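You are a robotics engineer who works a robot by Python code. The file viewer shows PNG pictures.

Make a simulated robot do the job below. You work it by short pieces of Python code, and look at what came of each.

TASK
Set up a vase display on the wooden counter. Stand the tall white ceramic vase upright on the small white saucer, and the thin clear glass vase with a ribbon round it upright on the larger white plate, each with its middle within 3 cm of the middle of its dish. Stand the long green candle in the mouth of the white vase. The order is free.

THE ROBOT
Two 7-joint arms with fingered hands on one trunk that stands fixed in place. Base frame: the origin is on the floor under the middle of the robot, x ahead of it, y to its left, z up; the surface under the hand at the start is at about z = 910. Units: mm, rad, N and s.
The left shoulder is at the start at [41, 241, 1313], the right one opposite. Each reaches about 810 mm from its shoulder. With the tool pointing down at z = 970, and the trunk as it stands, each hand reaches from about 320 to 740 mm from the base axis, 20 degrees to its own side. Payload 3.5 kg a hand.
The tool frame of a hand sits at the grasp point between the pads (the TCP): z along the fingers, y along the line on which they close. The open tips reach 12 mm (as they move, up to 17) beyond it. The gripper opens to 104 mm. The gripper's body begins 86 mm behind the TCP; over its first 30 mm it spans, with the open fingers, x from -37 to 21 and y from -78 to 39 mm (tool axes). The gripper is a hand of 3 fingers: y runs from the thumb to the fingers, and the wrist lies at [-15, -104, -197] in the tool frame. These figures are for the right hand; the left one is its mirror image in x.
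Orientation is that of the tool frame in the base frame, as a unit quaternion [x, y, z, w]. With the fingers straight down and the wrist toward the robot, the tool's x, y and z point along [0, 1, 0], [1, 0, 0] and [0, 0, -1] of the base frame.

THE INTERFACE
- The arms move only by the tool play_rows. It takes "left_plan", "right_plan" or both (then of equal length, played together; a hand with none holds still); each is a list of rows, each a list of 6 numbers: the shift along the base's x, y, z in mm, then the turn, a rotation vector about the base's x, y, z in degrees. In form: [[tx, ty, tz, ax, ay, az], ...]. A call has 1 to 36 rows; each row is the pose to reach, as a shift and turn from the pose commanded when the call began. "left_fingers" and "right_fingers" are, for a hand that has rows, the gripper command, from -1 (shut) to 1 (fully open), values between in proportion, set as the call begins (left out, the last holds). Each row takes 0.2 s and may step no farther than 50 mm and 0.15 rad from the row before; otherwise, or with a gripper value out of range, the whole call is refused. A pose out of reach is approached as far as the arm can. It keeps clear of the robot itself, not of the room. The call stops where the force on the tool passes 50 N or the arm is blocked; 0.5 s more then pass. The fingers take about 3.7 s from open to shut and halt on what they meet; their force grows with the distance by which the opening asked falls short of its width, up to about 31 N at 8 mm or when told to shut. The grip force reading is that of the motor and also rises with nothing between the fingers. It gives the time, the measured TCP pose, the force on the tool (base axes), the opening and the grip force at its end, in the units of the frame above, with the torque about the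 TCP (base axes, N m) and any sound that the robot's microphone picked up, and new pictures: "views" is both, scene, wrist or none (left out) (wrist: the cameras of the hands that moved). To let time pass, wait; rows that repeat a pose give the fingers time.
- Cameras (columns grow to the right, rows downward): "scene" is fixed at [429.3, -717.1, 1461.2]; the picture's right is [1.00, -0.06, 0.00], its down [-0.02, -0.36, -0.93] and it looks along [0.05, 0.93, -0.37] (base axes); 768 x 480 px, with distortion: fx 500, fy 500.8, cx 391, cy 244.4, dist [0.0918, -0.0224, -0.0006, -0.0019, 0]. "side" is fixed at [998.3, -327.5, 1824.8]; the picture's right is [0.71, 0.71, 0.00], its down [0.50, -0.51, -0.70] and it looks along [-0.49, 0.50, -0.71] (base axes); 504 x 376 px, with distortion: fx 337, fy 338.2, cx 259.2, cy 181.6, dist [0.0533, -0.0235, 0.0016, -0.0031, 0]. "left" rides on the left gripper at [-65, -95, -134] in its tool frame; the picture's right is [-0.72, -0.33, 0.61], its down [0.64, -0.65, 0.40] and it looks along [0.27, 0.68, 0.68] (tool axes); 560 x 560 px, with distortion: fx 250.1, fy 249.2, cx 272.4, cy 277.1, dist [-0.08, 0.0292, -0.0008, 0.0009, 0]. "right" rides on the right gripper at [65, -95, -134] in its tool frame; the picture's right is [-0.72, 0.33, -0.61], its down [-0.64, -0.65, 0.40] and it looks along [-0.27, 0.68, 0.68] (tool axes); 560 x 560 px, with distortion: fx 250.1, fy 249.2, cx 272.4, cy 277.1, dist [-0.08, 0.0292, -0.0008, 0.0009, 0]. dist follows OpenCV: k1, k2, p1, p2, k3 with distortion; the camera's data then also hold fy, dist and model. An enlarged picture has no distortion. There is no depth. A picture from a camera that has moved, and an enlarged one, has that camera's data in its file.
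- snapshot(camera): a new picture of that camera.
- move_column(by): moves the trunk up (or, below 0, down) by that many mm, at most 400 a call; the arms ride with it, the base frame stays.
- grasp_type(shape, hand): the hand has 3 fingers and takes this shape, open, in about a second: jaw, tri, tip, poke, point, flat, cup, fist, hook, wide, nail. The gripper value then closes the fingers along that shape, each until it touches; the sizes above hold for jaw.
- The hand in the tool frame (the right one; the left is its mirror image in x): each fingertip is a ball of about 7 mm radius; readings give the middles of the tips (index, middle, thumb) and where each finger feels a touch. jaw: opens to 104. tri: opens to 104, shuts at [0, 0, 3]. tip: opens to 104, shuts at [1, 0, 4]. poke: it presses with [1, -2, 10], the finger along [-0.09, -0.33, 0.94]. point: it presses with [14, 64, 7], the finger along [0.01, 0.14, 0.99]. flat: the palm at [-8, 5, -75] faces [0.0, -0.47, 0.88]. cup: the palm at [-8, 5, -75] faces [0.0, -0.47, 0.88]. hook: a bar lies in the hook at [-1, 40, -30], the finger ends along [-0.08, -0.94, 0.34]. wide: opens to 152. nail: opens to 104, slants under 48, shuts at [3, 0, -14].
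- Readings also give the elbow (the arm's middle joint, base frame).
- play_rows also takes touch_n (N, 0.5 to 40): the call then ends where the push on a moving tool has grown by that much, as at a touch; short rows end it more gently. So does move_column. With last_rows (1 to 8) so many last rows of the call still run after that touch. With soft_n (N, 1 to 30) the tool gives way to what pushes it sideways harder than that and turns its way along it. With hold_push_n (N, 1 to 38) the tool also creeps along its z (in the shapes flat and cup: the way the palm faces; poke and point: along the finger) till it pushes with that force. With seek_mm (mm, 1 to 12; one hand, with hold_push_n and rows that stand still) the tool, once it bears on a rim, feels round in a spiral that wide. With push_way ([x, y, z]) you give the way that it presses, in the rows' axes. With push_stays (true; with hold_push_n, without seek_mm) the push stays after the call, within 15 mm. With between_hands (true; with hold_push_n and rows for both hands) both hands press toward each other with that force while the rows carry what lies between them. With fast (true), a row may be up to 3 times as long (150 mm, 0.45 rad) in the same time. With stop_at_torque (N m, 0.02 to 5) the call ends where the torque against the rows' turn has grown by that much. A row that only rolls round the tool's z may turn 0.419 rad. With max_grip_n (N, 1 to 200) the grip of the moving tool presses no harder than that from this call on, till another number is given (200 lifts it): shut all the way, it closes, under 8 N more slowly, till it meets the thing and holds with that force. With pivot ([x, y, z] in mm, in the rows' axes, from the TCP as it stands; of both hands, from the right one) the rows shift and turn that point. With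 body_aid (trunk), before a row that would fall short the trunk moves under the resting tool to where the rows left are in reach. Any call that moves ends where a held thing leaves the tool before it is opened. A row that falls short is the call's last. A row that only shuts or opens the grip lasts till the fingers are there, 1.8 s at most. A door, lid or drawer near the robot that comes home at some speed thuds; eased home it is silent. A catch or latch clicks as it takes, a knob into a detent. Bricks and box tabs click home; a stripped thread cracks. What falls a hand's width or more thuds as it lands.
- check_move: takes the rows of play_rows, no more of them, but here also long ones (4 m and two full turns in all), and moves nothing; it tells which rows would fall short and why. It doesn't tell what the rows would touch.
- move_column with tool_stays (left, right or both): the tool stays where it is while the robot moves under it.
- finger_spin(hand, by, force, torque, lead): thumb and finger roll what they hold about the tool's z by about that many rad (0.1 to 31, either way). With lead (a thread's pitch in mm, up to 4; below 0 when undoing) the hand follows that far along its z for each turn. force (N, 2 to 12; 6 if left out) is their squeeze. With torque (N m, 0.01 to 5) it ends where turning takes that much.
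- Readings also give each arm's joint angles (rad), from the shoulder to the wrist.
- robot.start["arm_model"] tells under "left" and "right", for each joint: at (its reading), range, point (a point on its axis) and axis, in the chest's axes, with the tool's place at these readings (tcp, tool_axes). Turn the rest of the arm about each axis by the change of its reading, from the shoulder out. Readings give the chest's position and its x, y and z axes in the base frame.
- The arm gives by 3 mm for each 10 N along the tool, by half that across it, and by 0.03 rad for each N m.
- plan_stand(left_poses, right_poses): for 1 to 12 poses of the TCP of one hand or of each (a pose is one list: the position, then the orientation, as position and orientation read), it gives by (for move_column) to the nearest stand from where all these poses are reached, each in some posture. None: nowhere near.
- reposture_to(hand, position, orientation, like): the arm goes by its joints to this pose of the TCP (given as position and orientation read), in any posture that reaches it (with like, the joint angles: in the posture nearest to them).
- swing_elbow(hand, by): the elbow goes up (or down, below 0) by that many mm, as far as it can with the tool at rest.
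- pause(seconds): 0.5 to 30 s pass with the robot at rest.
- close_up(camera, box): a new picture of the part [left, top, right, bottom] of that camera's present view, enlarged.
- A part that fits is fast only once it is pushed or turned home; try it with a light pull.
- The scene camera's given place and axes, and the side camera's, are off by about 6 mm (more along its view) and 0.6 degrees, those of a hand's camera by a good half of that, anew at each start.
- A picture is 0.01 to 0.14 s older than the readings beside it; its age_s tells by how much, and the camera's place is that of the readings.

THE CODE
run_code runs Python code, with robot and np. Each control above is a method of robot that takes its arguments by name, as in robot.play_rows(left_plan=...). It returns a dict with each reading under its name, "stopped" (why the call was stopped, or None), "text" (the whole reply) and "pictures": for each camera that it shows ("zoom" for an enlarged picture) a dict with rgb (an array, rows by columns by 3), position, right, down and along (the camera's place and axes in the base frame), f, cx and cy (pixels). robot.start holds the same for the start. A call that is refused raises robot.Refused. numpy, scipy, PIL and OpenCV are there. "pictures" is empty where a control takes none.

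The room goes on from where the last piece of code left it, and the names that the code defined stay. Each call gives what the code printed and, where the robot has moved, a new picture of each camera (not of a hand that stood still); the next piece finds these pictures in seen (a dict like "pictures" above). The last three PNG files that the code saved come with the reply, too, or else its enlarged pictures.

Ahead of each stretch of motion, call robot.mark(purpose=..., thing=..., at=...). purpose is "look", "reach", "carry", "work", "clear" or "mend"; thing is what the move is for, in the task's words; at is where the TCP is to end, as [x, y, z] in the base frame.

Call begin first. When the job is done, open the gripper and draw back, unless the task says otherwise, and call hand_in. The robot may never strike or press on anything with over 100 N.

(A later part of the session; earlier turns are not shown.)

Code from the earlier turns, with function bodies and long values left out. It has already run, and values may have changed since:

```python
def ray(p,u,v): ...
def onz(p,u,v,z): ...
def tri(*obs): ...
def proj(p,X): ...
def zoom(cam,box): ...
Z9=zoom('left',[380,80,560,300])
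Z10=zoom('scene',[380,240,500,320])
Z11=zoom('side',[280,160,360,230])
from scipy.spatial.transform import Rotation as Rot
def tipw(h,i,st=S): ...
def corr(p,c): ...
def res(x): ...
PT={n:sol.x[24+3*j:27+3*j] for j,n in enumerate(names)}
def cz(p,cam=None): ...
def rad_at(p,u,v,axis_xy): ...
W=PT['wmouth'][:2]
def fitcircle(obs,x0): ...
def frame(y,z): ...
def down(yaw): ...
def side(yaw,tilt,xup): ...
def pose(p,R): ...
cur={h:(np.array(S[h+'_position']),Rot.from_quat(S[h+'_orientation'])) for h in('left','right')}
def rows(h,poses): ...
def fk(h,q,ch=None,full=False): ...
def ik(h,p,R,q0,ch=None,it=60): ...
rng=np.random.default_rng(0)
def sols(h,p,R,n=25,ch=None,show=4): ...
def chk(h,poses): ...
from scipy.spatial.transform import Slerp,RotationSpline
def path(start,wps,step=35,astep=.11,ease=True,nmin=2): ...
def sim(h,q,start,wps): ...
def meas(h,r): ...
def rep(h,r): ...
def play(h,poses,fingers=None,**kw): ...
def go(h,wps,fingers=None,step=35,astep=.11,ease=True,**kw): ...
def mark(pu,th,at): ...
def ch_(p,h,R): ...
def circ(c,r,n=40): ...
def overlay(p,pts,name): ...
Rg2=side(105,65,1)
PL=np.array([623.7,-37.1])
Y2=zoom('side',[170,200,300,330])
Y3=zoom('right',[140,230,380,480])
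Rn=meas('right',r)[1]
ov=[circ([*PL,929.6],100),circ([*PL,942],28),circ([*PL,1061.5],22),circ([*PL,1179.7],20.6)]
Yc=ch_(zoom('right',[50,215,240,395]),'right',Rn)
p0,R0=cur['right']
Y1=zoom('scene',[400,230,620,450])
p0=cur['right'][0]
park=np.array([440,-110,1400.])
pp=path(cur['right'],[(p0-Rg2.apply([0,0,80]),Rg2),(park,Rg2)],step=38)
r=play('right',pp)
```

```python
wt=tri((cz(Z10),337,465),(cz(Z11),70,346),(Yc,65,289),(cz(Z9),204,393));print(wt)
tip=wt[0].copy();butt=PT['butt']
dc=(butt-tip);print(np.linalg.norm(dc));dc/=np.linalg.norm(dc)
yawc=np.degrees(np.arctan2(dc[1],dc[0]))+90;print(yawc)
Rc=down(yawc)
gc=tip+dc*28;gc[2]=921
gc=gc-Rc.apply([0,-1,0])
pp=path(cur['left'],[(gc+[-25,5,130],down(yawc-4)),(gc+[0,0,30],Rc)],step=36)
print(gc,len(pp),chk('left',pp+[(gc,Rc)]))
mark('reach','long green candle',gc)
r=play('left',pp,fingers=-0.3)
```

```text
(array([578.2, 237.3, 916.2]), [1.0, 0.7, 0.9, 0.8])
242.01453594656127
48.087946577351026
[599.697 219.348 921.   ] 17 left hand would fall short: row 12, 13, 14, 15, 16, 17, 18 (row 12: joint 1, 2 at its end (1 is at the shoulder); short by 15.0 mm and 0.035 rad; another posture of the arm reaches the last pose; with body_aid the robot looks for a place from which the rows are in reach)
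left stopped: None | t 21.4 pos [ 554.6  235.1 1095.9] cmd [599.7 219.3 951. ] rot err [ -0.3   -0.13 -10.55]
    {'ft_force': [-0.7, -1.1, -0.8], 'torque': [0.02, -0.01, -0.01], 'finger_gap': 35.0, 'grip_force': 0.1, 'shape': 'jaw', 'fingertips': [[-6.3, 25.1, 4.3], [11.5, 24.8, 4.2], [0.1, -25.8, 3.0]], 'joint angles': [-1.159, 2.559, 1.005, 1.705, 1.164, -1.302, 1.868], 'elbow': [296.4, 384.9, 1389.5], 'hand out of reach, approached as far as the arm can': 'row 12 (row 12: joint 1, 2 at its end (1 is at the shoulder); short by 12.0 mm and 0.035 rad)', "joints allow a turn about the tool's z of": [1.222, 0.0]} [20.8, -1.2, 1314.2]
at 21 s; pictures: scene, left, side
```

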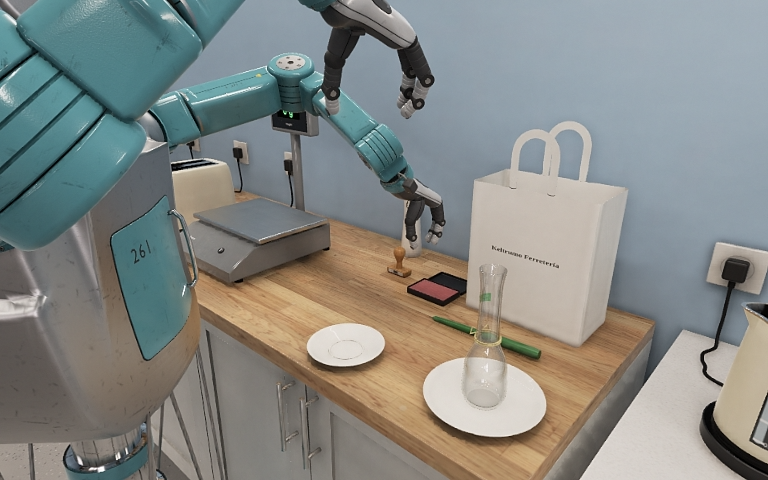

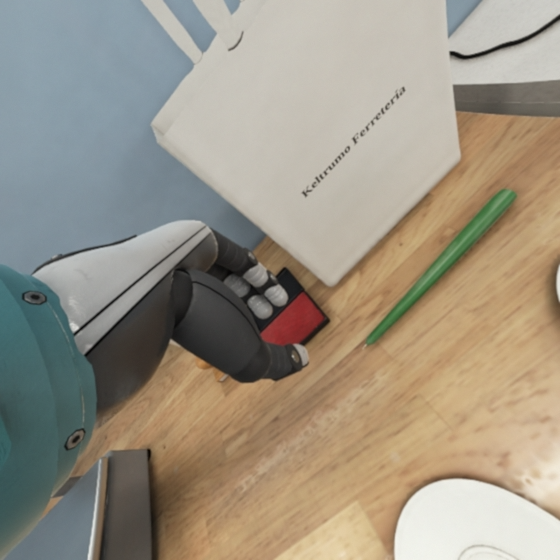

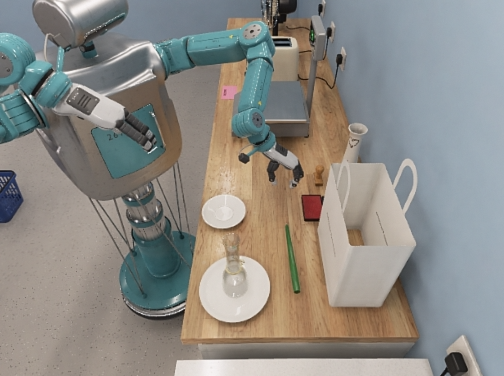

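```python
print(r['text'])
c=robot.check_move(left_plan=[[0,0,0,0,0,0]]);print(c['text'])
print('meas tips',[tipw('left',i,r).round(1) for i in range(3)])
print('row12',pp[11][0],[ (pp[11][0]+pp[11][1].apply(r['left_fingertips'][i])).round(1) for i in range(3)])
cur['left']=meas('left',r)
qL=np.array(r['left_joint angles'])
import time
def simp(h,q,poses):
    Q=[];me=0
    for p,R in poses:
        q,e,P=ik(h,p,R,q,it=12);Q.append(q);me=max(me,e)
        if e>.03:break
    return np.array(Q),me
t0=time.time();out=[]
while time.time()-t0<40:
    A=np.array([rng.uniform(250,450),rng.uniform(280,500),rng.uniform(1100,1330)]);ya=rng.uniform(-30,50)
    B=np.array([rng.uniform(280,450),rng.uniform(250,420),rng.uniform(1000,1120)]);yb=rng.uniform(-20,50)
    ps=path(cur['left'],[(A,down(ya)),(B,down(yb)),(gc+[-20,0,70],Rc),(gc+[0,0,30],Rc)],step=40,ease=False)
    Q,me=simp('left',qL,ps)
    if me<.003: out.append((len(ps),abs(np.diff(Q,axis=0)).max(),A.round(0),round(ya),B.round(0),round(yb),Q[-1].round(2)))
out.sort(key=lambda a:a[0]);print(len(out))
for o in out[:15]:print(o)
```

```text
clock: 21.4
left_position: [554.6, 235.1, 1095.9]
left_orientation: [0.442, 0.897, -0.002, 0.002]
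left_ft_force: [-0.7, -1.1, -0.8]
left_torque: [0.02, -0.01, -0.01]
left_finger_gap: 35.0
left_grip_force: 0.1
left_shape: jaw
left_fingertips: [[-6.3, 25.1, 4.3], [11.5, 24.8, 4.2], [0.1, -25.8, 3.0]]
left_joint angles: [-1.159, 2.559, 1.005, 1.705, 1.164, -1.302, 1.868]
left_elbow: [296.4, 384.9, 1389.5]
left hand out of reach, approached as far as the arm can: row 12 (row 12: joint 1, 2 at its end (1 is at the shoulder); short by 12.0 mm and 0.035 rad)
right_position: [440.4, -110.9, 1400.9]
right_orientation: [0.595, 0.773, 0.134, -0.171]
right_ft_force: [-0.4, -0.8, 0.8]
right_torque: [-0.02, 0.0, -0.04]
right_finger_gap: 72.3
right_grip_force: 0.0
right_shape: jaw
right_fingertips: [[6.0, 42.8, 4.5], [-11.7, 42.1, 3.4], [-1.1, -44.4, 2.8]]
right_joint angles: [2.037, 0.78, -1.208, 1.756, -1.375, 1.405, -2.142]
right_elbow: [251.1, -433.5, 1417.2]
left joints allow a turn about the tool's z of: [1.222, 0.0]
trunk travel left (down, up): [-408.0, 346.0]
chest position: [20.8, -1.2, 1314.2]
chest axes: [[0.9984, 0.0, -0.0569], [0.0, 1.0, 0.0002], [0.0569, -0.0002, 0.9984]]
every row is in reach
left fingertips at the last pose, as now bent (base frame): [[578.0, 245.0, 1090.0], [568.0, 258.0, 1090.0], [534.0, 218.0, 1091.0]]
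meas tips [array([ 578.3,  245.4, 1091.6]), array([ 567.3,  259.3, 1091.6]), array([ 534.1,  219.4, 1092.9])]
row12 [ 560.328  230.248 1084.524] [array([ 583.7,  241.3, 1080.2]), array([ 572.2,  254.9, 1080.3]), array([ 540.3,  213.9, 1081.5])]
43
(21, np.float64(0.6234315088956768), array([ 354.,  392., 1148.]), 32, array([ 319.,  418., 1007.]), 9, array([ 0.89,  0.23, -0.76,  1.19,  0.04, -1.6 ,  1.35]))
(23, np.float64(0.41859759116542816), array([ 340.,  422., 1132.]), -3, array([ 325.,  411., 1000.]), -6, array([ 0.87,  0.21, -0.71,  1.19, -0.  , -1.6 ,  1.32]))
(23, np.float64(0.5778618533701492), array([ 382.,  445., 1136.]), 15, array([ 331.,  397., 1014.]), -15, array([ 0.87,  0.21, -0.72,  1.19,  0.01, -1.6 ,  1.33]))
(24, np.float64(0.4758161723957267), array([ 306.,  491., 1148.]), 3, array([ 360.,  328., 1021.]), 5, array([ 0.87,  0.2 , -0.71,  1.19, -0.01, -1.6 ,  1.32]))
(24, np.float64(0.4668788560414427), array([ 282.,  423., 1201.]), 5, array([ 363.,  369., 1031.]), 3, array([ 0.88,  0.22, -0.75,  1.19,  0.03, -1.6 ,  1.35]))
(24, np.float64(0.37995350670915085), array([ 384.,  382., 1244.]), 17, array([ 297.,  410., 1016.]), 0, array([ 0.87,  0.21, -0.72,  1.19,  0.  , -1.6 ,  1.33]))
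(25, np.float64(0.41860801104177464), array([ 261.,  452., 1151.]), -3, array([ 286.,  415., 1067.]), -14, array([ 0.88,  0.22, -0.74,  1.19,  0.02, -1.6 ,  1.34]))
(25, np.float64(0.5950531970375936), array([ 253.,  479., 1229.]), 31, array([ 392.,  402., 1012.]), 28, array([ 0.89,  0.23, -0.77,  1.19,  0.05, -1.6 ,  1.36]))
(25, np.float64(0.4212314192550347), array([ 266.,  472., 1171.]), 4, array([ 411.,  390., 1016.]), 1, array([ 0.88,  0.22, -0.74,  1.19,  0.02, -1.6 ,  1.34]))
(25, np.float64(0.47919705870826984), array([ 260.,  458., 1108.]), -8, array([ 358.,  402., 1012.]), 28, array([ 0.9 ,  0.24, -0.78,  1.19,  0.06, -1.6 ,  1.37]))
(25, np.float64(0.50210337163485), array([ 274.,  468., 1192.]), 13, array([ 407.,  412., 1044.]), -4, array([ 0.89,  0.23, -0.76,  1.19,  0.04, -1.6 ,  1.35]))
(25, np.float64(0.33237309561822437), array([ 255.,  477., 1169.]), 11, array([ 309.,  387., 1040.]), -7, array([ 0.85,  0.18, -0.66,  1.19, -0.05, -1.6 ,  1.29]))
(26, np.float64(0.3903662399145085), array([ 270.,  464., 1137.]), -25, array([ 377.,  377., 1000.]), 2, array([ 0.87,  0.2 , -0.7 ,  1.19, -0.01, -1.6 ,  1.32]))
(26, np.float64(0.27381004317496105), array([ 263.,  495., 1156.]), -4, array([ 286.,  407., 1005.]), 3, array([ 0.8 ,  0.1 , -0.5 ,  1.19, -0.2 , -1.59,  1.19]))
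(26, np.float64(0.4174891168215101), array([ 283.,  466., 1254.]), 8, array([ 338.,  410., 1073.]), -2, array([ 0.9 ,  0.24, -0.78,  1.19,  0.06, -1.6 ,  1.37]))
at 21 s; pictures: scene, side
```

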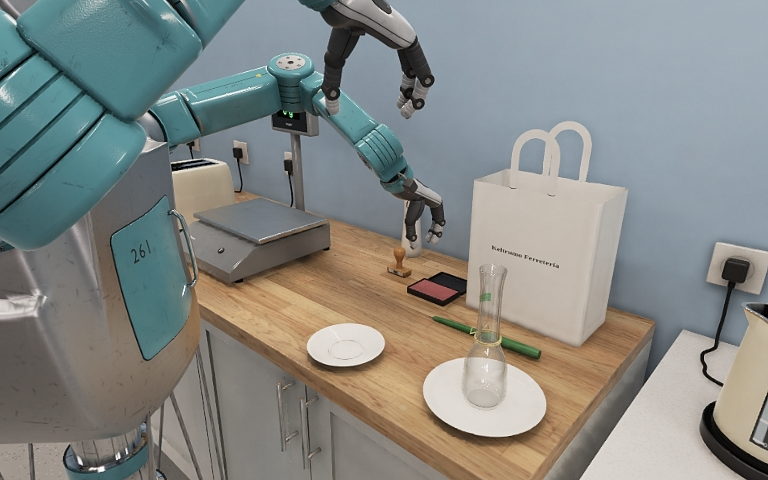

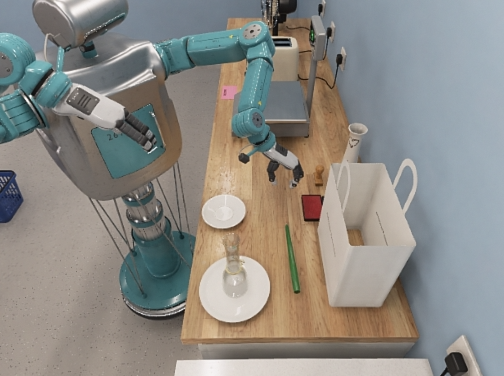

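```python
cands=[]
for A,ya,B,yb in [([340,422,1132],5,[325,411,1000],0),([320,430,1120],10,[315,400,1000],5),([300,440,1120],10,[300,400,1005],5),([290,450,1110],10,[300,410,1000],5),([280,460,1130],5,[290,410,1005],3),([330,400,1100],15,[300,400,990],10)]:
    ps=path(cur['left'],[(A,down(ya)),(B,down(yb)),(gc+[-30,5,65],down(yawc-3)),(gc+[0,0,30],Rc)],step=36)
    Q,me=simp('left',qL,ps)
    print(A,B,len(ps),round(me,3),abs(np.diff(Q,axis=0)).max().round(2),Q[-1].round(2),chk('left',ps+[(gc,Rc)]))
    cands.append(ps)
```

```text
[340, 422, 1132] [325, 411, 1000] 25 0.001 0.44 [ 0.87  0.21 -0.72  1.19  0.   -1.6   1.33] every row is in reach
[320, 430, 1120] [315, 400, 1000] 25 0.001 0.42 [ 0.87  0.21 -0.71  1.19 -0.   -1.6   1.33] every row is in reach
[300, 440, 1120] [300, 400, 1005] 26 0.001 0.34 [ 0.85  0.19 -0.67  1.19 -0.04 -1.6   1.3 ] every row is in reach
[290, 450, 1110] [300, 410, 1000] 26 0.001 0.32 [ 0.85  0.18 -0.66  1.19 -0.05 -1.6   1.29] every row is in reach
[280, 460, 1130] [290, 410, 1005] 28 0.001 0.26 [ 0.82  0.15 -0.59  1.19 -0.12 -1.6   1.24] every row is in reach
[330, 400, 1100] [300, 400, 990] 24 0.008 0.44 [ 0.88  0.22 -0.74  1.19  0.02 -1.6   1.34] left hand would fall short: row 10 (row 10: joint 4 at its end (1 is at the shoulder); short by 24.0 mm and 0.017 rad; another posture of the arm reaches the last pose; with body_aid the robot looks for a place from which the rows are in reach)
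at 21 s; pictures: scene, side
```

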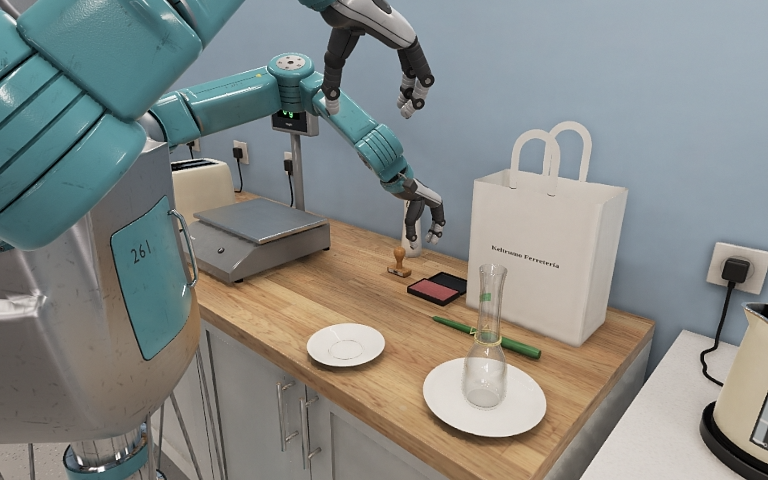

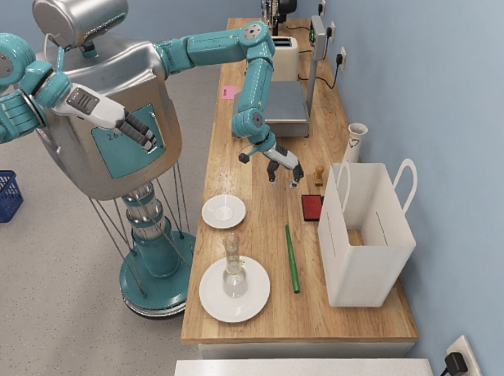

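```python
def safe(h,ps,fingers=None,**kw):
    c=chk(h,ps)
    assert c.startswith('every row'),c
    return play(h,ps,fingers,**kw)
mark('mend','long green candle',gc+[0,0,30])
r=safe('left',cands[2])
Rn=meas('left',r)[1]
Y1=ch_(zoom('left',[230,240,410,420]),'left',Rn)
overlay(Y1,[tip+dc*s for s in range(0,240,10)]+[tipw('left',i,r) for i in range(3)],'a.png')
Y2=cz(zoom('scene',[380,250,510,350]),'scene');overlay(Y2,[tipw('left',i,r) for i in range(3)],'b.png')
Y3=cz(zoom('side',[240,175,340,265]),'side');overlay(Y3,[tipw('left',i,r) for i in range(3)],'c.png')
```

```text
left stopped: None | t 27.1 pos [599.3 218.  950.8] cmd [599.7 219.3 951. ] rot err [ 0.51  0.05 -0.03]
    {'ft_force': [0.4, -0.4, 0.1], 'torque': [-0.01, 0.0, 0.0], 'finger_gap': 35.0, 'grip_force': 0.1, 'shape': 'jaw', 'fingertips': [[-6.3, 25.1, 4.3], [11.5, 24.8, 4.2], [0.1, -25.8, 3.0]], 'joint angles': [0.803, 0.115, -0.538, 1.189, -0.18, -1.593, 1.213], 'elbow': [265.5, 259.4, 1107.2], "joints allow a turn about the tool's z of": [2.094, -0.698]} [21.3, -0.9, 1313.8]
at 27 s; pictures: scene, left, side, a.png, b.png, c.png
```

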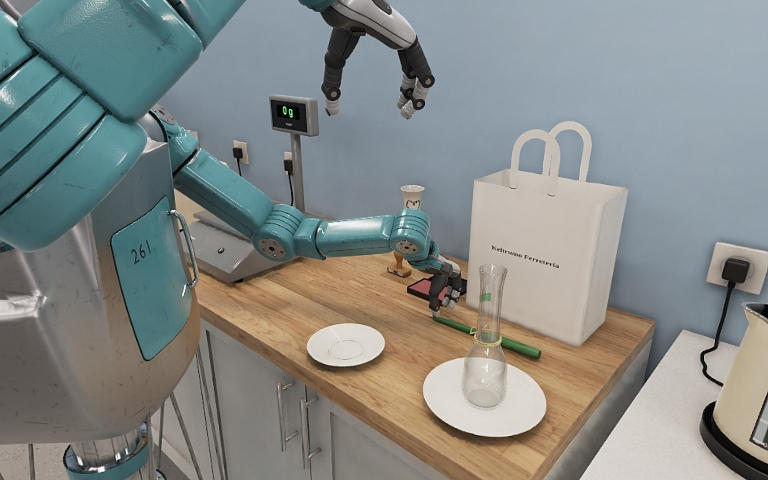

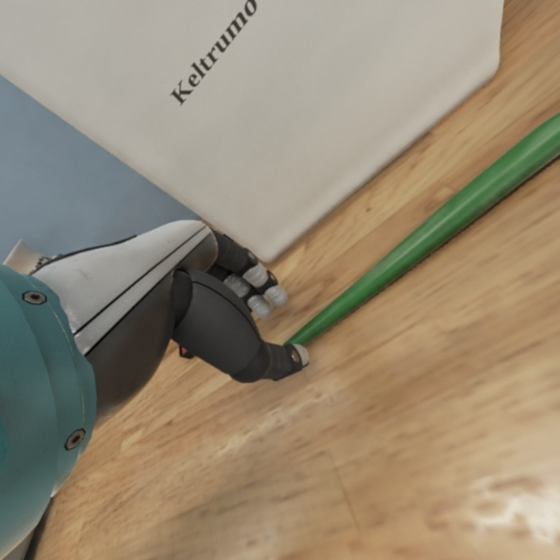

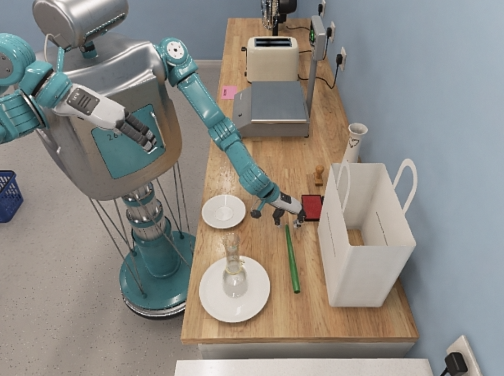

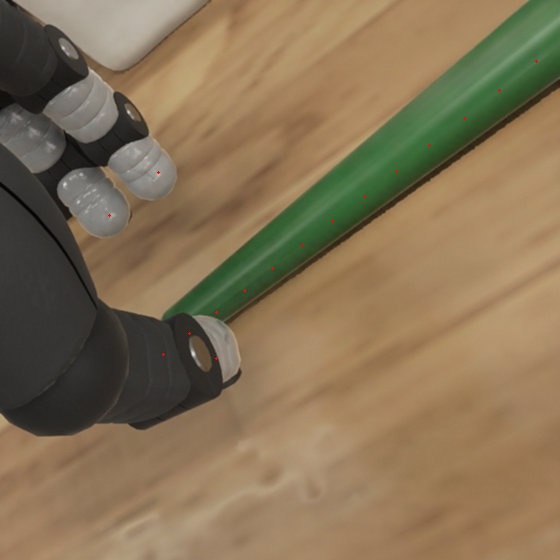

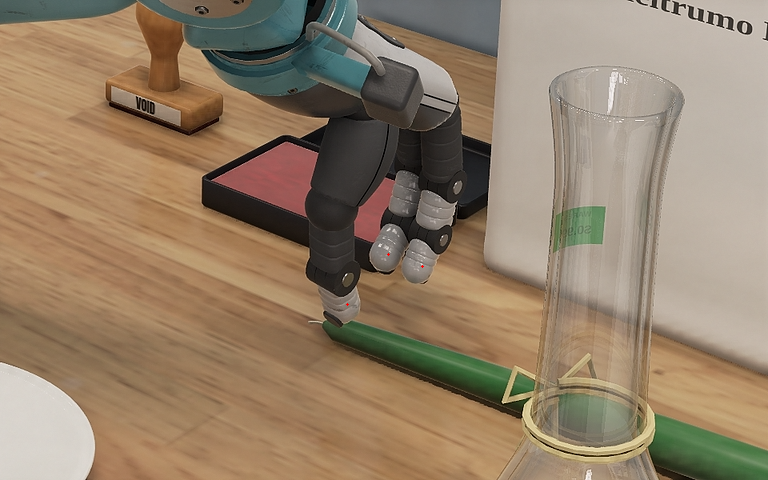

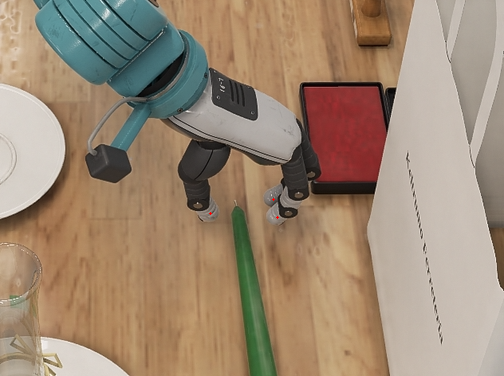

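```python
qL=np.array(r['left_joint angles'])
def sl(Ra,Rb,f): return Slerp([0,1],Rot.concatenate([Ra,Rb]))(f)
SA=np.array([392.7,122.8])
for yw in (35,45,55,65):
    Ri=side(yw,0,1)
    wps=[(gc,Rc),(gc+[-5,0,70],sl(Rc,Ri,.05)),([520,380,1240],sl(Rc,Ri,.6)),([*W,1340],Ri),([*W,1135],Ri),([*W,1062],side(yw,20,1)),([*(W-[5,5]),1110],side(yw,20,1)),([420,520,1150],side(yw-20,20,1)),([*SA,1120],side(-20,20,1)),([*SA,1068],side(-20,20,1))]
    print(yw,chk('left',wps))
    sim('left',qL,cur['left'],wps)
```

```text
35 every row is in reach
    [600. 219. 921.] [ 0.78  0.11 -0.54  1.11 -0.18 -1.51  1.24] e0.000 el [ 260.  257. 1104.] wr [ 519.  152. 1118.] dq0.04
    [595. 219. 991.] [ 0.83  0.14 -0.57  1.31 -0.19 -1.7   1.12] e0.000 el [ 268.  267. 1113.] wr [ 508.  141. 1181.] dq0.08
    [ 520  380 1240] [ 0.88  0.96 -0.67  2.25  0.02 -1.62  0.23] e0.000 el [ 193.  477. 1203.] wr [ 341.  269. 1316.] dq0.10
    [ 570.  613. 1340.] [-0.02  1.84 -0.1   1.5   1.13  0.2  -0.85] e0.000 el [  76.  531. 1388.] wr [ 348.  585. 1355.] dq0.51
    [ 570.  613. 1135.] [-1.07  1.88  0.33  1.34  1.69  0.77 -1.36] e0.000 el [ 143.  524. 1330.] wr [ 348.  585. 1150.] dq0.29
    [ 570.  613. 1062.] [-1.15  2.    0.25  1.23  1.57  0.62 -0.91] e0.000 el [ 175.  511. 1334.] wr [ 362.  595. 1144.] dq0.15
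    [ 565.  608. 1110.] [-0.83  1.92  0.13  1.36  1.47  0.47 -0.9 ] e0.000 el [ 143.  522. 1358.] wr [ 357.  590. 1192.] dq0.16
    [ 420  520 1150] [ 0.07  2.12 -0.95  1.89  1.18  0.84 -0.86] e0.000 el [  56.  509. 1450.] wr [ 219.  574. 1232.] dq0.37
    [ 393.  123. 1120.] [ 0.24  1.12 -0.54  2.46  1.07 -0.42 -1.38] e0.000 el [  92.  505. 1176.] wr [ 259.  283. 1202.] dq0.34
    [ 393.  123. 1068.] [ 0.19  1.1  -0.66  2.36  1.07 -0.29 -1.53] e0.000 el [  84.  500. 1164.] wr [ 259.  283. 1150.] dq0.08
45 every row is in reach
    [600. 219. 921.] [ 0.78  0.11 -0.54  1.11 -0.18 -1.51  1.24] e0.000 el [ 260.  257. 1104.] wr [ 519.  152. 1118.] dq0.04
    [595. 219. 991.] [ 0.83  0.14 -0.57  1.3  -0.19 -1.71  1.12] e0.000 el [ 269.  266. 1114.] wr [ 509.  140. 1182.] dq0.07
    [ 520  380 1240] [ 0.95  0.87 -0.71  2.19 -0.02 -1.77  0.2 ] e0.000 el [ 217.  459. 1200.] wr [ 358.  250. 1323.] dq0.10
    [ 570.  613. 1340.] [ 0.9   1.52 -0.67  1.62  0.63 -0.28 -0.68] e0.000 el [  81.  540. 1308.] wr [ 356.  547. 1355.] dq0.39
    [ 570.  613. 1135.] [ 0.19  1.21 -0.27  1.47 -1.2  -0.21  0.87] e0.000 el [  83.  520. 1205.] wr [ 356.  547. 1150.] dq0.45
    [ 570.  613. 1062.] [ 0.56  1.31 -0.8   1.36 -0.63 -0.09  0.7 ] e0.000 el [ 106.  525. 1236.] wr [ 368.  559. 1144.] dq0.18
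    [ 565.  608. 1110.] [ 0.93  1.44 -1.19  1.49 -0.3  -0.14  0.49] e0.000 el [  98.  535. 1279.] wr [ 363.  554. 1192.] dq0.20
    [ 420  520 1150] [ 0.7   2.   -1.26  2.04 -1.91 -0.4   2.14] e0.000 el [ -12.  525. 1399.] wr [ 213.  538. 1232.] dq0.54
    [ 393.  123. 1120.] [ 1.12  1.32 -1.53  2.46  0.15 -0.18 -0.33] e0.000 el [ 132.  524. 1263.] wr [ 259.  283. 1202.] dq0.76
    [ 393.  123. 1068.] [ 0.78  1.25 -1.34  2.36 -0.11 -0.13 -0.24] e0.000 el [ 126.  517. 1226.] wr [ 259.  283. 1150.] dq0.18
55 every row is in reach
    [600. 219. 921.] [ 0.78  0.11 -0.54  1.11 -0.18 -1.51  1.24] e0.000 el [ 260.  257. 1104.] wr [ 519.  152. 1118.] dq0.04
    [595. 219. 991.] [ 0.84  0.13 -0.57  1.29 -0.19 -1.71  1.12] e0.000 el [ 270.  265. 1116.] wr [ 511.  140. 1183.] dq0.07
    [ 520  380 1240] [ 1.02  0.8  -0.76  2.12 -0.07 -1.89  0.18] e0.000 el [ 238.  441. 1201.] wr [ 376.  234. 1329.] dq0.09
    [ 570.  613. 1340.] [ 0.97  1.45 -0.7   1.69  0.32 -0.55 -0.43] e0.001 el [  99.  537. 1296.] wr [ 371.  511. 1355.] dq0.19
    [ 570.  613. 1135.] [ 0.45  1.28 -0.66  1.54 -0.73 -0.52  0.52] e0.000 el [ 102.  524. 1226.] wr [ 371.  511. 1150.] dq0.20
    [ 570.  613. 1062.] [ 0.61  1.27 -0.84  1.44 -0.21 -0.36  0.31] e0.000 el [ 115.  522. 1230.] wr [ 381.  525. 1144.] dq0.15
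    [ 565.  608. 1110.] [ 0.73  1.38 -0.92  1.56  0.   -0.42  0.17] e0.000 el [ 105.  531. 1261.] wr [ 376.  520. 1192.] dq0.11
    [ 420  520 1150] [ 0.8   1.98 -1.31  2.16 -1.11 -0.35  1.38] e0.000 el [ -18.  527. 1388.] wr [ 213.  502. 1232.] dq0.31
    [ 393.  123. 1120.] [ 0.96  1.31 -1.35  2.46  0.36 -0.19 -0.56] e0.000 el [ 127.  524. 1253.] wr [ 259.  283. 1202.] dq0.59
    [ 393.  123. 1068.] [ 0.68  1.24 -1.23  2.36  0.14 -0.13 -0.51] e0.000 el [ 121.  516. 1218.] wr [ 259.  283. 1150.] dq0.14
65 every row is in reach
    [600. 219. 921.] [ 0.78  0.11 -0.54  1.11 -0.18 -1.51  1.24] e0.000 el [ 260.  257. 1104.] wr [ 519.  152. 1118.] dq0.04
    [595. 219. 991.] [ 0.84  0.13 -0.57  1.28 -0.19 -1.72  1.12] e0.000 el [ 271.  264. 1117.] wr [ 513.  140. 1184.] dq0.07
    [ 520  380 1240] [ 1.03  0.68 -0.72  2.03 -0.17 -1.98  0.1 ] e0.000 el [ 256.  415. 1191.] wr [ 396.  220. 1335.] dq0.13
    [ 570.  613. 1340.] [ 0.98  1.32 -0.65  1.7   0.17 -0.83 -0.42] e0.000 el [ 128.  528. 1275.] wr [ 392.  478. 1355.] dq0.17
    [ 570.  613. 1135.] [ 0.52  1.18 -0.67  1.56 -0.54 -0.73  0.25] e0.000 el [ 120.  512. 1206.] wr [ 392.  478. 1150.] dq0.13
    [ 570.  613. 1062.] [ 0.58  1.17 -0.73  1.46 -0.13 -0.61  0.16] e0.000 el [ 127.  510. 1207.] wr [ 399.  494. 1144.] dq0.11
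    [ 565.  608. 1110.] [ 0.64  1.27 -0.74  1.59  0.03 -0.68  0.07] e0.000 el [ 119.  522. 1234.] wr [ 394.  489. 1192.] dq0.08
    [ 420  520 1150] [ 0.5   1.99 -1.07  2.26 -0.65 -0.61  1.06] e0.000 el [  11.  525. 1410.] wr [ 219.  466. 1232.] dq0.26
    [ 393.  123. 1120.] [ 0.85  1.3  -1.24  2.46  0.49 -0.21 -0.7 ] e0.000 el [ 123.  523. 1245.] wr [ 259.  283. 1202.] dq0.55
    [ 393.  123. 1068.] [ 0.62  1.23 -1.16  2.36  0.3  -0.13 -0.68] e0.000 el [ 118.  515. 1213.] wr [ 259.  283. 1150.] dq0.12
at 27 s; pictures: scene, side
```

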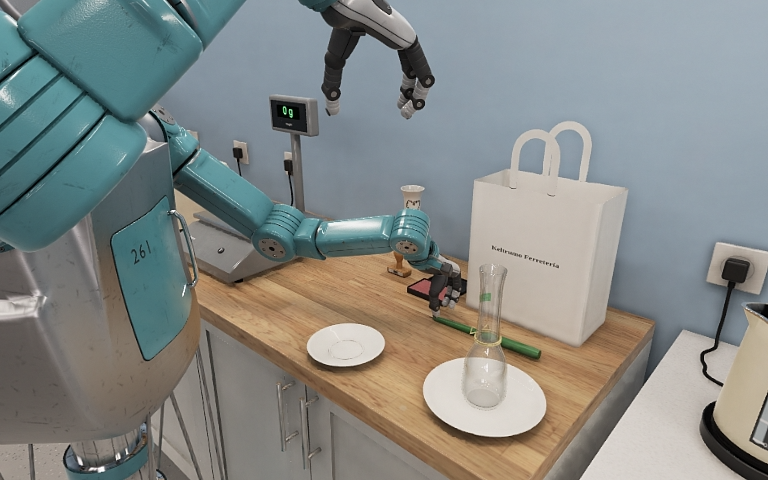

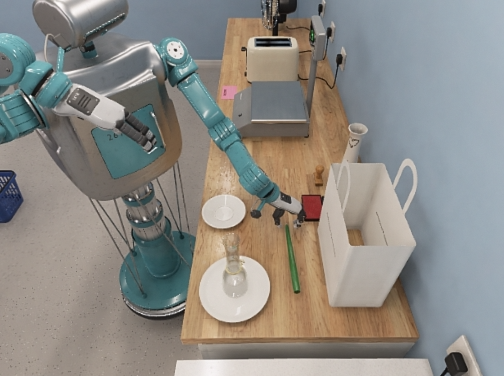

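```python
p0=gc+[0.3,0.8,0]
mark('reach','long green candle',p0)
r=safe('left',[(p0+[0,0,d],Rc) for d in (25,20,15,10,6,3,1,-1,-3,-5)],fingers=-0.45,touch_n=2.5)
print([tipw('left',i,r).round(1) for i in range(3)])
Y1=zoom('left',[220,230,380,390]);Y2=zoom('scene',[400,280,500,350]);Y3=zoom('side',[255,200,325,265])
```

```text
left stopped: stopped in row 9 (left hand): the force on the tool changed by as much as was asked; the commanded pose now lies on the row's line, as far along as the tool got | t 29.3 pos [599.4 218.3 923.4] cmd [600.  220.1 916. ] rot err [ 0.36 -0.02 -0.03]
    {'ft_force': [-0.3, -0.6, 0.0], 'torque': [0.01, -0.02, -0.01], 'finger_gap': 28.0, 'grip_force': 0.0, 'shape': 'jaw', 'fingertips': [[-5.4, 20.9, 3.3], [11.2, 22.5, 3.7], [0.4, -21.6, 2.1]], 'joint angles': [0.794, 0.113, -0.569, 1.105, -0.169, -1.511, 1.26], 'elbow': [263.9, 257.2, 1107.7], "joints allow a turn about the tool's z of": [2.094, -0.524]} [19.1, -0.9, 1313.8]
    {'stopped in row 9 (left hand)': "the force on the tool changed by as much as was asked; the commanded pose now lies on the row's line, as far along as the tool got"}
[array([617.4, 230.3, 920.2]), array([606.1, 242.5, 919.9]), array([584.7, 202.5, 921.2])]
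at 29 s; pictures: scene, left, side, 101_zoom.png, 102_zoom.png, 103_zoom.png
```

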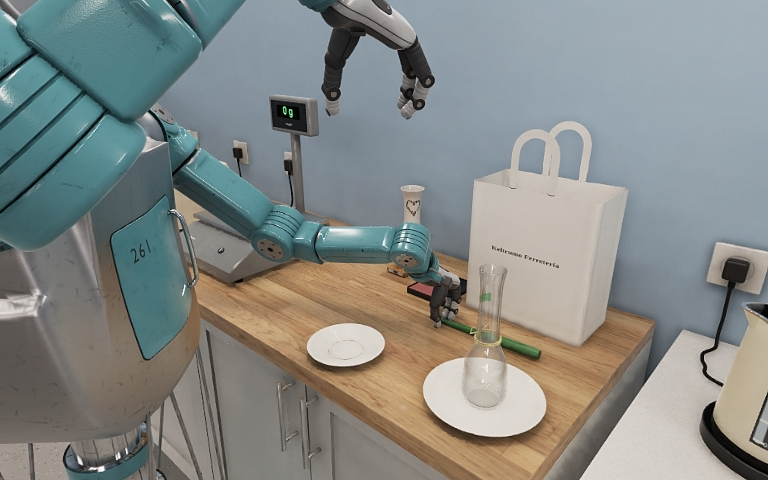

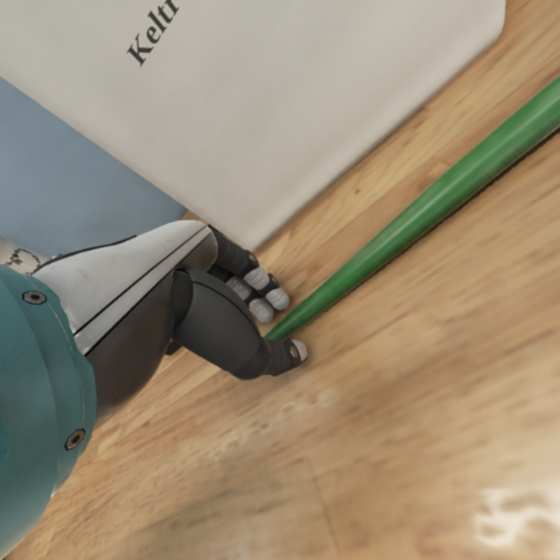

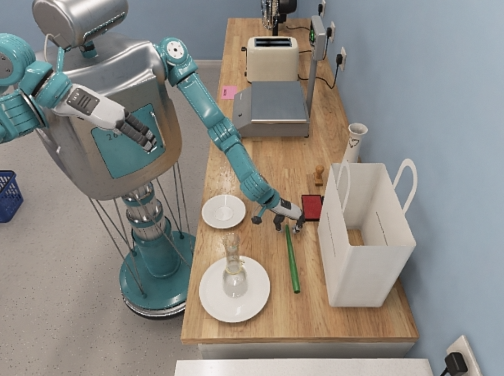

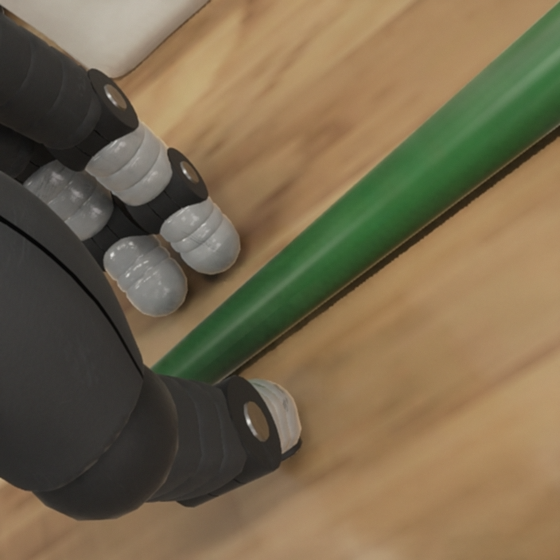

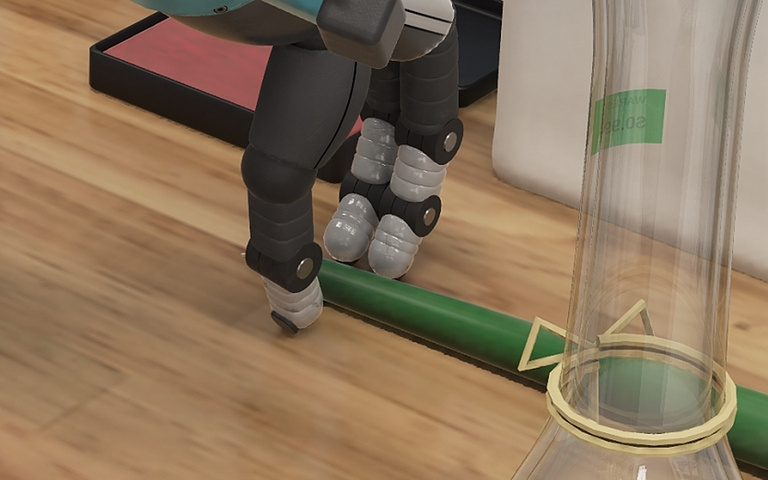

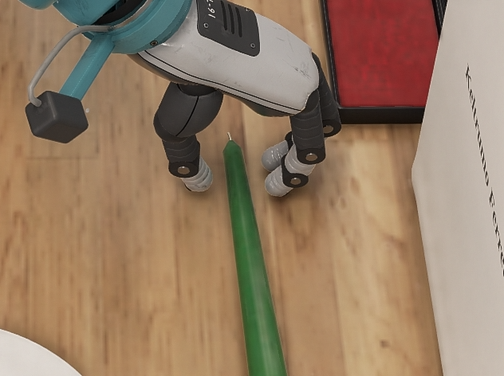

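```python
cur['left']=(np.array([600.,220.1,923.4]),Rc)
p1=cur['left'][0]+[0,0,-1.5]
r=play('left',[(p1,Rc)]*6,fingers=-1,max_grip_n=24)
print([tipw('left',i,r).round(1) for i in range(3)])
Y1=zoom('left',[220,230,380,390]);Y2=zoom('scene',[400,280,500,350]);Y3=zoom('side',[255,200,325,265])
```

```text
left stopped: None | t 31.0 pos [600.1 218.4 922.5] cmd [600.  220.1 921.9] rot err [ 0.32 -0.12  0.08]
    {'ft_force': [1.2, -0.4, 4.0], 'mean force': [0.08, 0.24, 3.68], 'torque': [-0.02, 0.03, -0.03], 'finger_gap': 5.4, 'grip_force': 24.2, 'shape': 'jaw', 'fingertips': [[-6.4, 7.0, 3.2], [12.5, 8.0, 4.5], [1.4, -13.2, 1.9]], 'touch': [[-5.7, 2.7, 3.9], [11.4, 3.2, 5.3], [1.4, -9.1, 4.7]], 'joint angles': [0.796, 0.113, -0.569, 1.101, -0.169, -1.508, 1.26], 'elbow': [263.3, 257.9, 1104.3], "joints allow a turn about the tool's z of": [2.094, -0.524]} [19.3, -1.0, 1313.8]
[array([609.5, 219.4, 919.3]), array([596.1, 232.7, 918.1]), array([590.3, 209.5, 920.5])]
at 31 s; pictures: scene, left, side, 106_zoom.png, 107_zoom.png, 108_zoom.png
```

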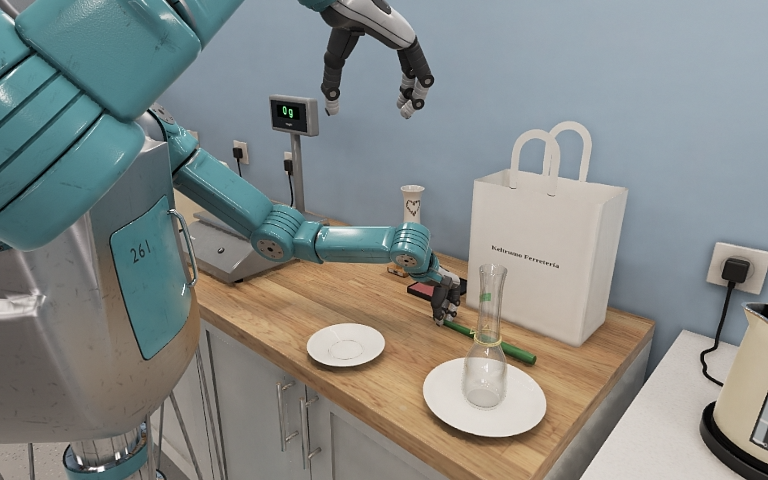

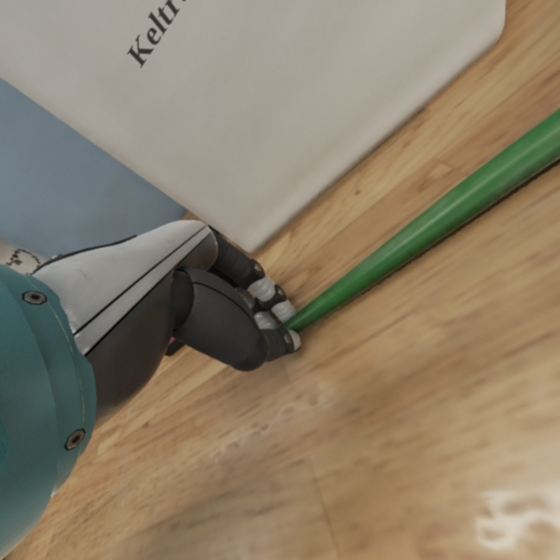

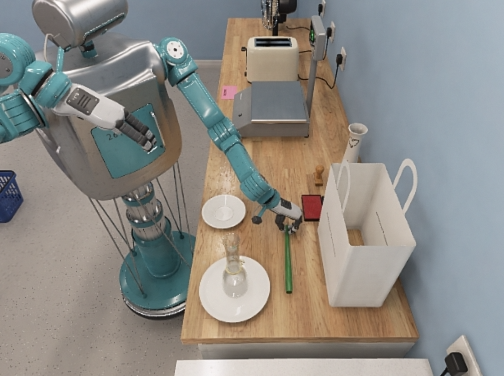

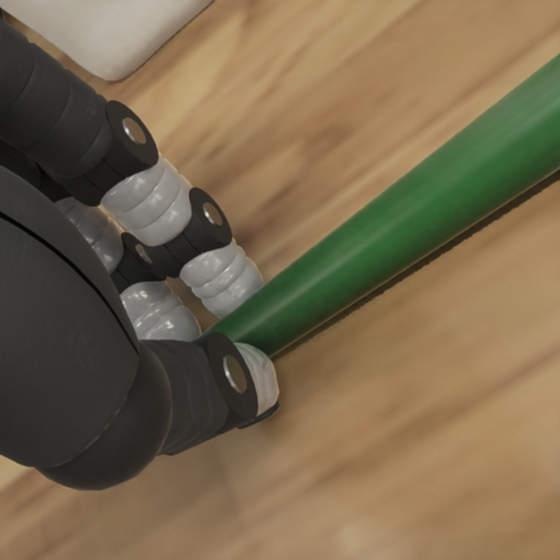

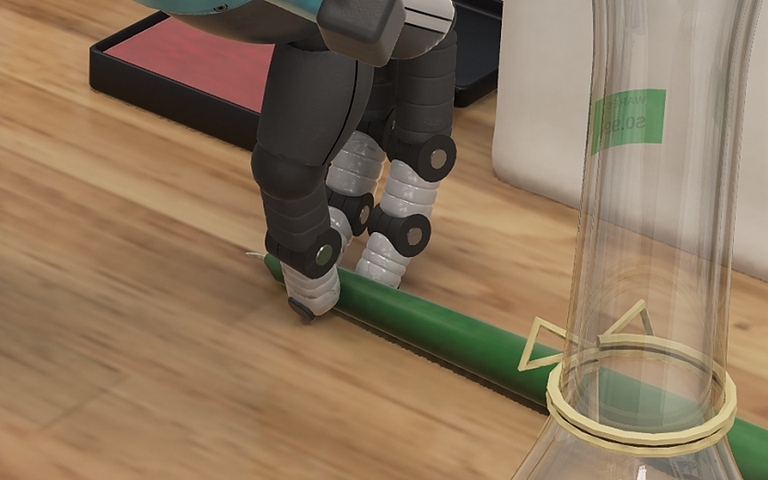

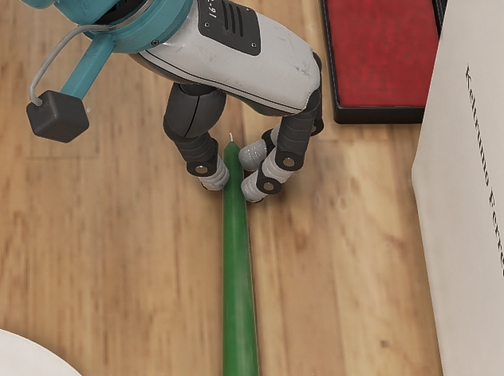

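```python
ya=Rc.apply([0,1,0]);xa=Rc.apply([1,0,0])
def tiltR(th): 
    R=Rot.from_rotvec(ya*np.radians(th))*Rc
    return R
print(tiltR(30).apply([1,0,0]))
ps=[]
for th in (1,3,6,10,14,18,23,28,33,37,39):
    ps.append((p1+[0,0,214*np.sin(np.radians(th))+1+th*0.45]+xa*th*1.8,tiltR(th)))
assert tiltR(30).apply([1,0,0])[2]>0
mark('carry','long green candle',[*W,1135])
r=safe('left',ps)
Y1=zoom('scene',[340,200,560,380]);Y2=zoom('side',[220,160,350,300])
```

```text
[-0.644  0.578  0.5  ]
left stopped: None | t 33.7 pos [ 547.3  265.9 1074.7] cmd [ 547.8  267.  1075.1] rot err [0.47 0.21 0.16]
    {'ft_force': [0.3, 0.6, -0.8], 'torque': [0.02, 0.03, -0.01], 'finger_gap': 4.9, 'grip_force': 23.9, 'shape': 'jaw', 'fingertips': [[-5.1, 7.0, 4.7], [11.5, 6.8, 2.2], [0.2, -11.7, 2.1]], 'touch': [[-5.3, 3.7, 6.3], [10.9, 2.5, 4.4], [0.2, -7.8, 4.0]], 'joint angles': [1.033, -0.122, -0.297, 0.949, -0.794, -2.014, 0.531], 'elbow': [301.9, 195.9, 1167.1], "joints allow a turn about the tool's z of": [1.92, -0.349]} [19.6, -0.6, 1313.8]
at 34 s; pictures: scene, left, side, 112_zoom.png, 113_zoom.png
```

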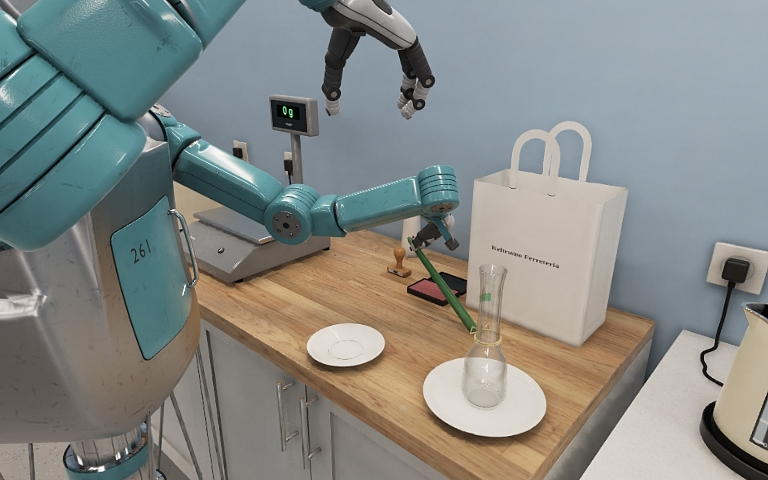

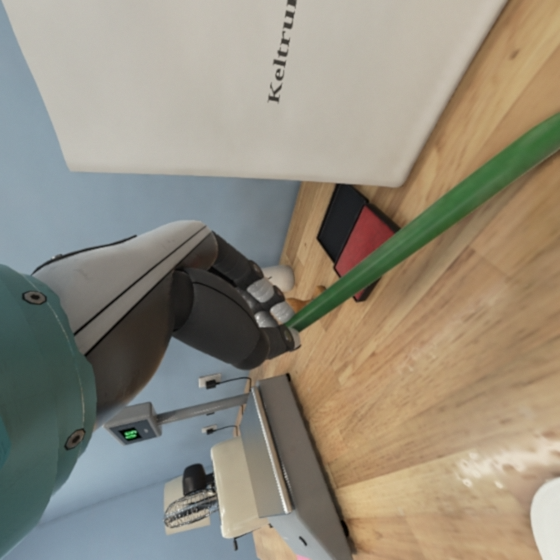

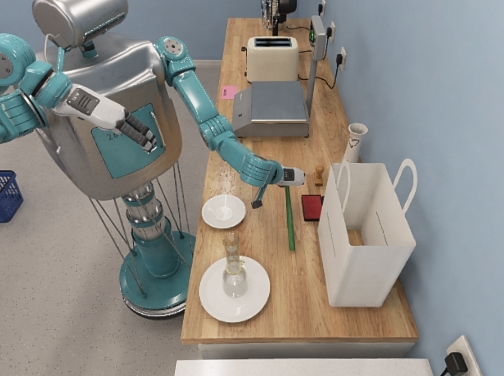

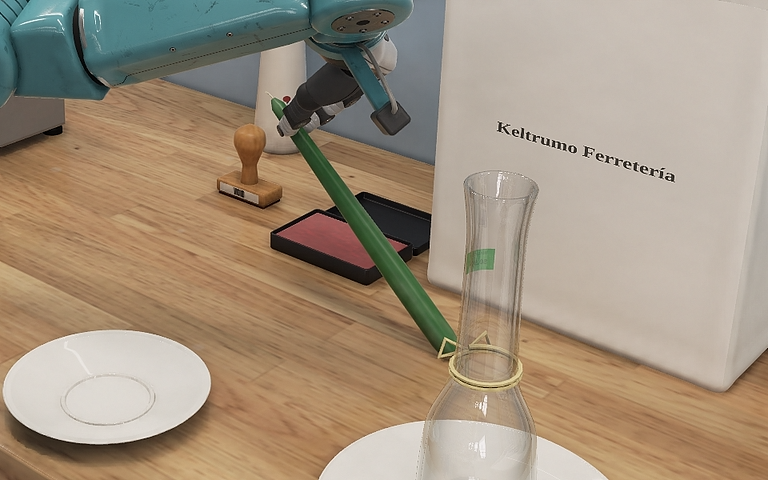

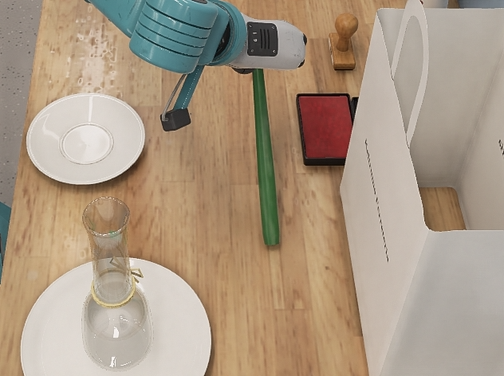

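```python
b,e=tri((cz(Y1,'scene'),452,352),(cz(Y2,'side'),272,242));pm,Rm=meas('left',r)
bt=Rm.inv().apply(b-pm);print(b,e,bt)
gt=np.array([1,-2.3,4.8])
def upright(yaw,bt,gt,tilt=0):
    R=side(yaw,tilt,1);d=R.apply(bt-gt);d/=np.linalg.norm(d)
    ax=np.cross(d,[0,0,-1.]);return Rot.from_rotvec(ax/np.linalg.norm(ax)*np.arcsin(np.linalg.norm(ax)))*R
Ri=upright(58,bt,gt)
top=np.array([*W,1106+25.])-Ri.apply(bt)
R0=cur['left'][1];qL=np.array(r['left_joint angles'])
wps=[([535,300,1150],sl(R0,Ri,.18)),([520,430,1310],sl(R0,Ri,.65)),(top+[-20,-60,4],sl(R0,Ri,.95)),(top,Ri)]
ps=path(cur['left'],wps,step=28,astep=.09)
print(top,len(ps),chk('left',ps+[(top-[0,0,215],Ri)]))
Q,me=simp('left',qL,ps);print(me)
for (p,R),q in zip(ps,Q): 
    P=fk('left',q,full=True)[2];print(p.round(0),'butt',(p+R.apply(bt)).round(0),q.round(2),P[3].round(0),P[5].round(0))
```

```text
[657.5 175.6 915.5] [1.1, 1.1] [-211.096    5.445   32.427]
[ 568.939  607.31  1344.574] 21 every row is in reach
0.0003361721705471996
[ 546.  270. 1083.] butt [654. 178. 924.] [ 1.02 -0.12 -0.28  1.   -0.83 -2.01  0.47] [ 300.  195. 1165.] [ 557.  114. 1244.]
[ 543.  276. 1100.] butt [645. 184. 937.] [ 0.99 -0.12 -0.27  1.1  -0.9  -2.    0.36] [ 296.  195. 1158.] [ 546.  116. 1255.]
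[ 539.  287. 1124.] butt [633. 194. 955.] [ 0.97 -0.09 -0.29  1.23 -0.93 -2.01  0.22] [ 293.  203. 1151.] [ 531.  119. 1272.]
[ 535.  298. 1146.] butt [621. 207. 973.] [ 0.95 -0.06 -0.32  1.34 -0.94 -2.    0.09] [ 291.  213. 1145.] [ 516.  125. 1287.]
[ 533.  310. 1168.] butt [610. 221. 990.] [ 0.94 -0.01 -0.35  1.44 -0.93 -1.99 -0.03] [ 290.  226. 1142.] [ 501.  133. 1301.]
[ 530.  324. 1191.] butt [ 599.  237. 1008.] [ 0.94  0.03 -0.36  1.54 -0.91 -1.98 -0.14] [ 289.  240. 1141.] [ 486.  143. 1315.]
[ 528.  338. 1213.] butt [ 588.  255. 1026.] [ 0.94  0.08 -0.37  1.63 -0.87 -1.96 -0.26] [ 289.  255. 1141.] [ 470.  156. 1330.]
[ 525.  354. 1235.] butt [ 578.  275. 1044.] [ 0.94  0.13 -0.36  1.72 -0.83 -1.94 -0.36] [ 288.  270. 1142.] [ 455.  171. 1344.]
[ 523.  370. 1256.] butt [ 569.  296. 1060.] [ 0.94  0.19 -0.34  1.8  -0.77 -1.91 -0.46] [ 287.  286. 1144.] [ 440.  188. 1357.]
[ 522.  386. 1275.] butt [ 560.  319. 1076.] [ 0.94  0.24 -0.32  1.87 -0.7  -1.88 -0.55] [ 285.  303. 1146.] [ 426.  207. 1368.]
[ 521.  404. 1292.] butt [ 552.  343. 1089.] [ 0.93  0.3  -0.28  1.93 -0.61 -1.84 -0.64] [ 281.  320. 1148.] [ 412.  228. 1377.]
[ 520.  422. 1305.] butt [ 545.  368. 1100.] [ 0.92  0.35 -0.23  1.98 -0.51 -1.79 -0.72] [ 275.  338. 1149.] [ 399.  251. 1384.]
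[ 521.  441. 1316.] butt [ 540.  395. 1108.] [ 0.9   0.41 -0.17  2.02 -0.4  -1.73 -0.79] [ 266.  356. 1149.] [ 387.  276. 1388.]
[ 524.  461. 1326.] butt [ 539.  424. 1116.] [ 0.88  0.47 -0.11  2.03 -0.28 -1.66 -0.85] [ 257.  375. 1150.] [ 379.  304. 1392.]
[ 529.  483. 1335.] butt [ 540.  454. 1124.] [ 0.86  0.54 -0.04  2.02 -0.15 -1.58 -0.93] [ 247.  393. 1153.] [ 373.  335. 1396.]
[ 536.  506. 1343.] butt [ 543.  486. 1130.] [ 0.84  0.6   0.03  1.99 -0.01 -1.48 -1.  ] [ 235.  411. 1157.] [ 370.  367. 1398.]
[ 544.  530. 1347.] butt [ 548.  520. 1134.] [ 0.81  0.67  0.09  1.94  0.13 -1.37 -1.09] [ 222.  428. 1161.] [ 367.  402. 1398.]
[ 551.  555. 1349.] butt [ 553.  553. 1135.] [ 0.78  0.73  0.14  1.87  0.26 -1.26 -1.18] [ 209.  443. 1165.] [ 367.  436. 1395.]
[ 560.  581. 1348.] butt [ 561.  583. 1134.] [ 0.78  0.77  0.17  1.77  0.35 -1.17 -1.25] [ 202.  453. 1171.] [ 373.  467. 1393.]
[ 566.  599. 1346.] butt [ 567.  603. 1132.] [ 0.79  0.79  0.18  1.7   0.41 -1.11 -1.31] [ 199.  458. 1176.] [ 377.  488. 1390.]
[ 569.  607. 1345.] butt [ 570.  613. 1131.] [ 0.79  0.8   0.18  1.67  0.44 -1.08 -1.34] [ 198.  461. 1179.] [ 379.  498. 1389.]
at 34 s; pictures: scene, side
```

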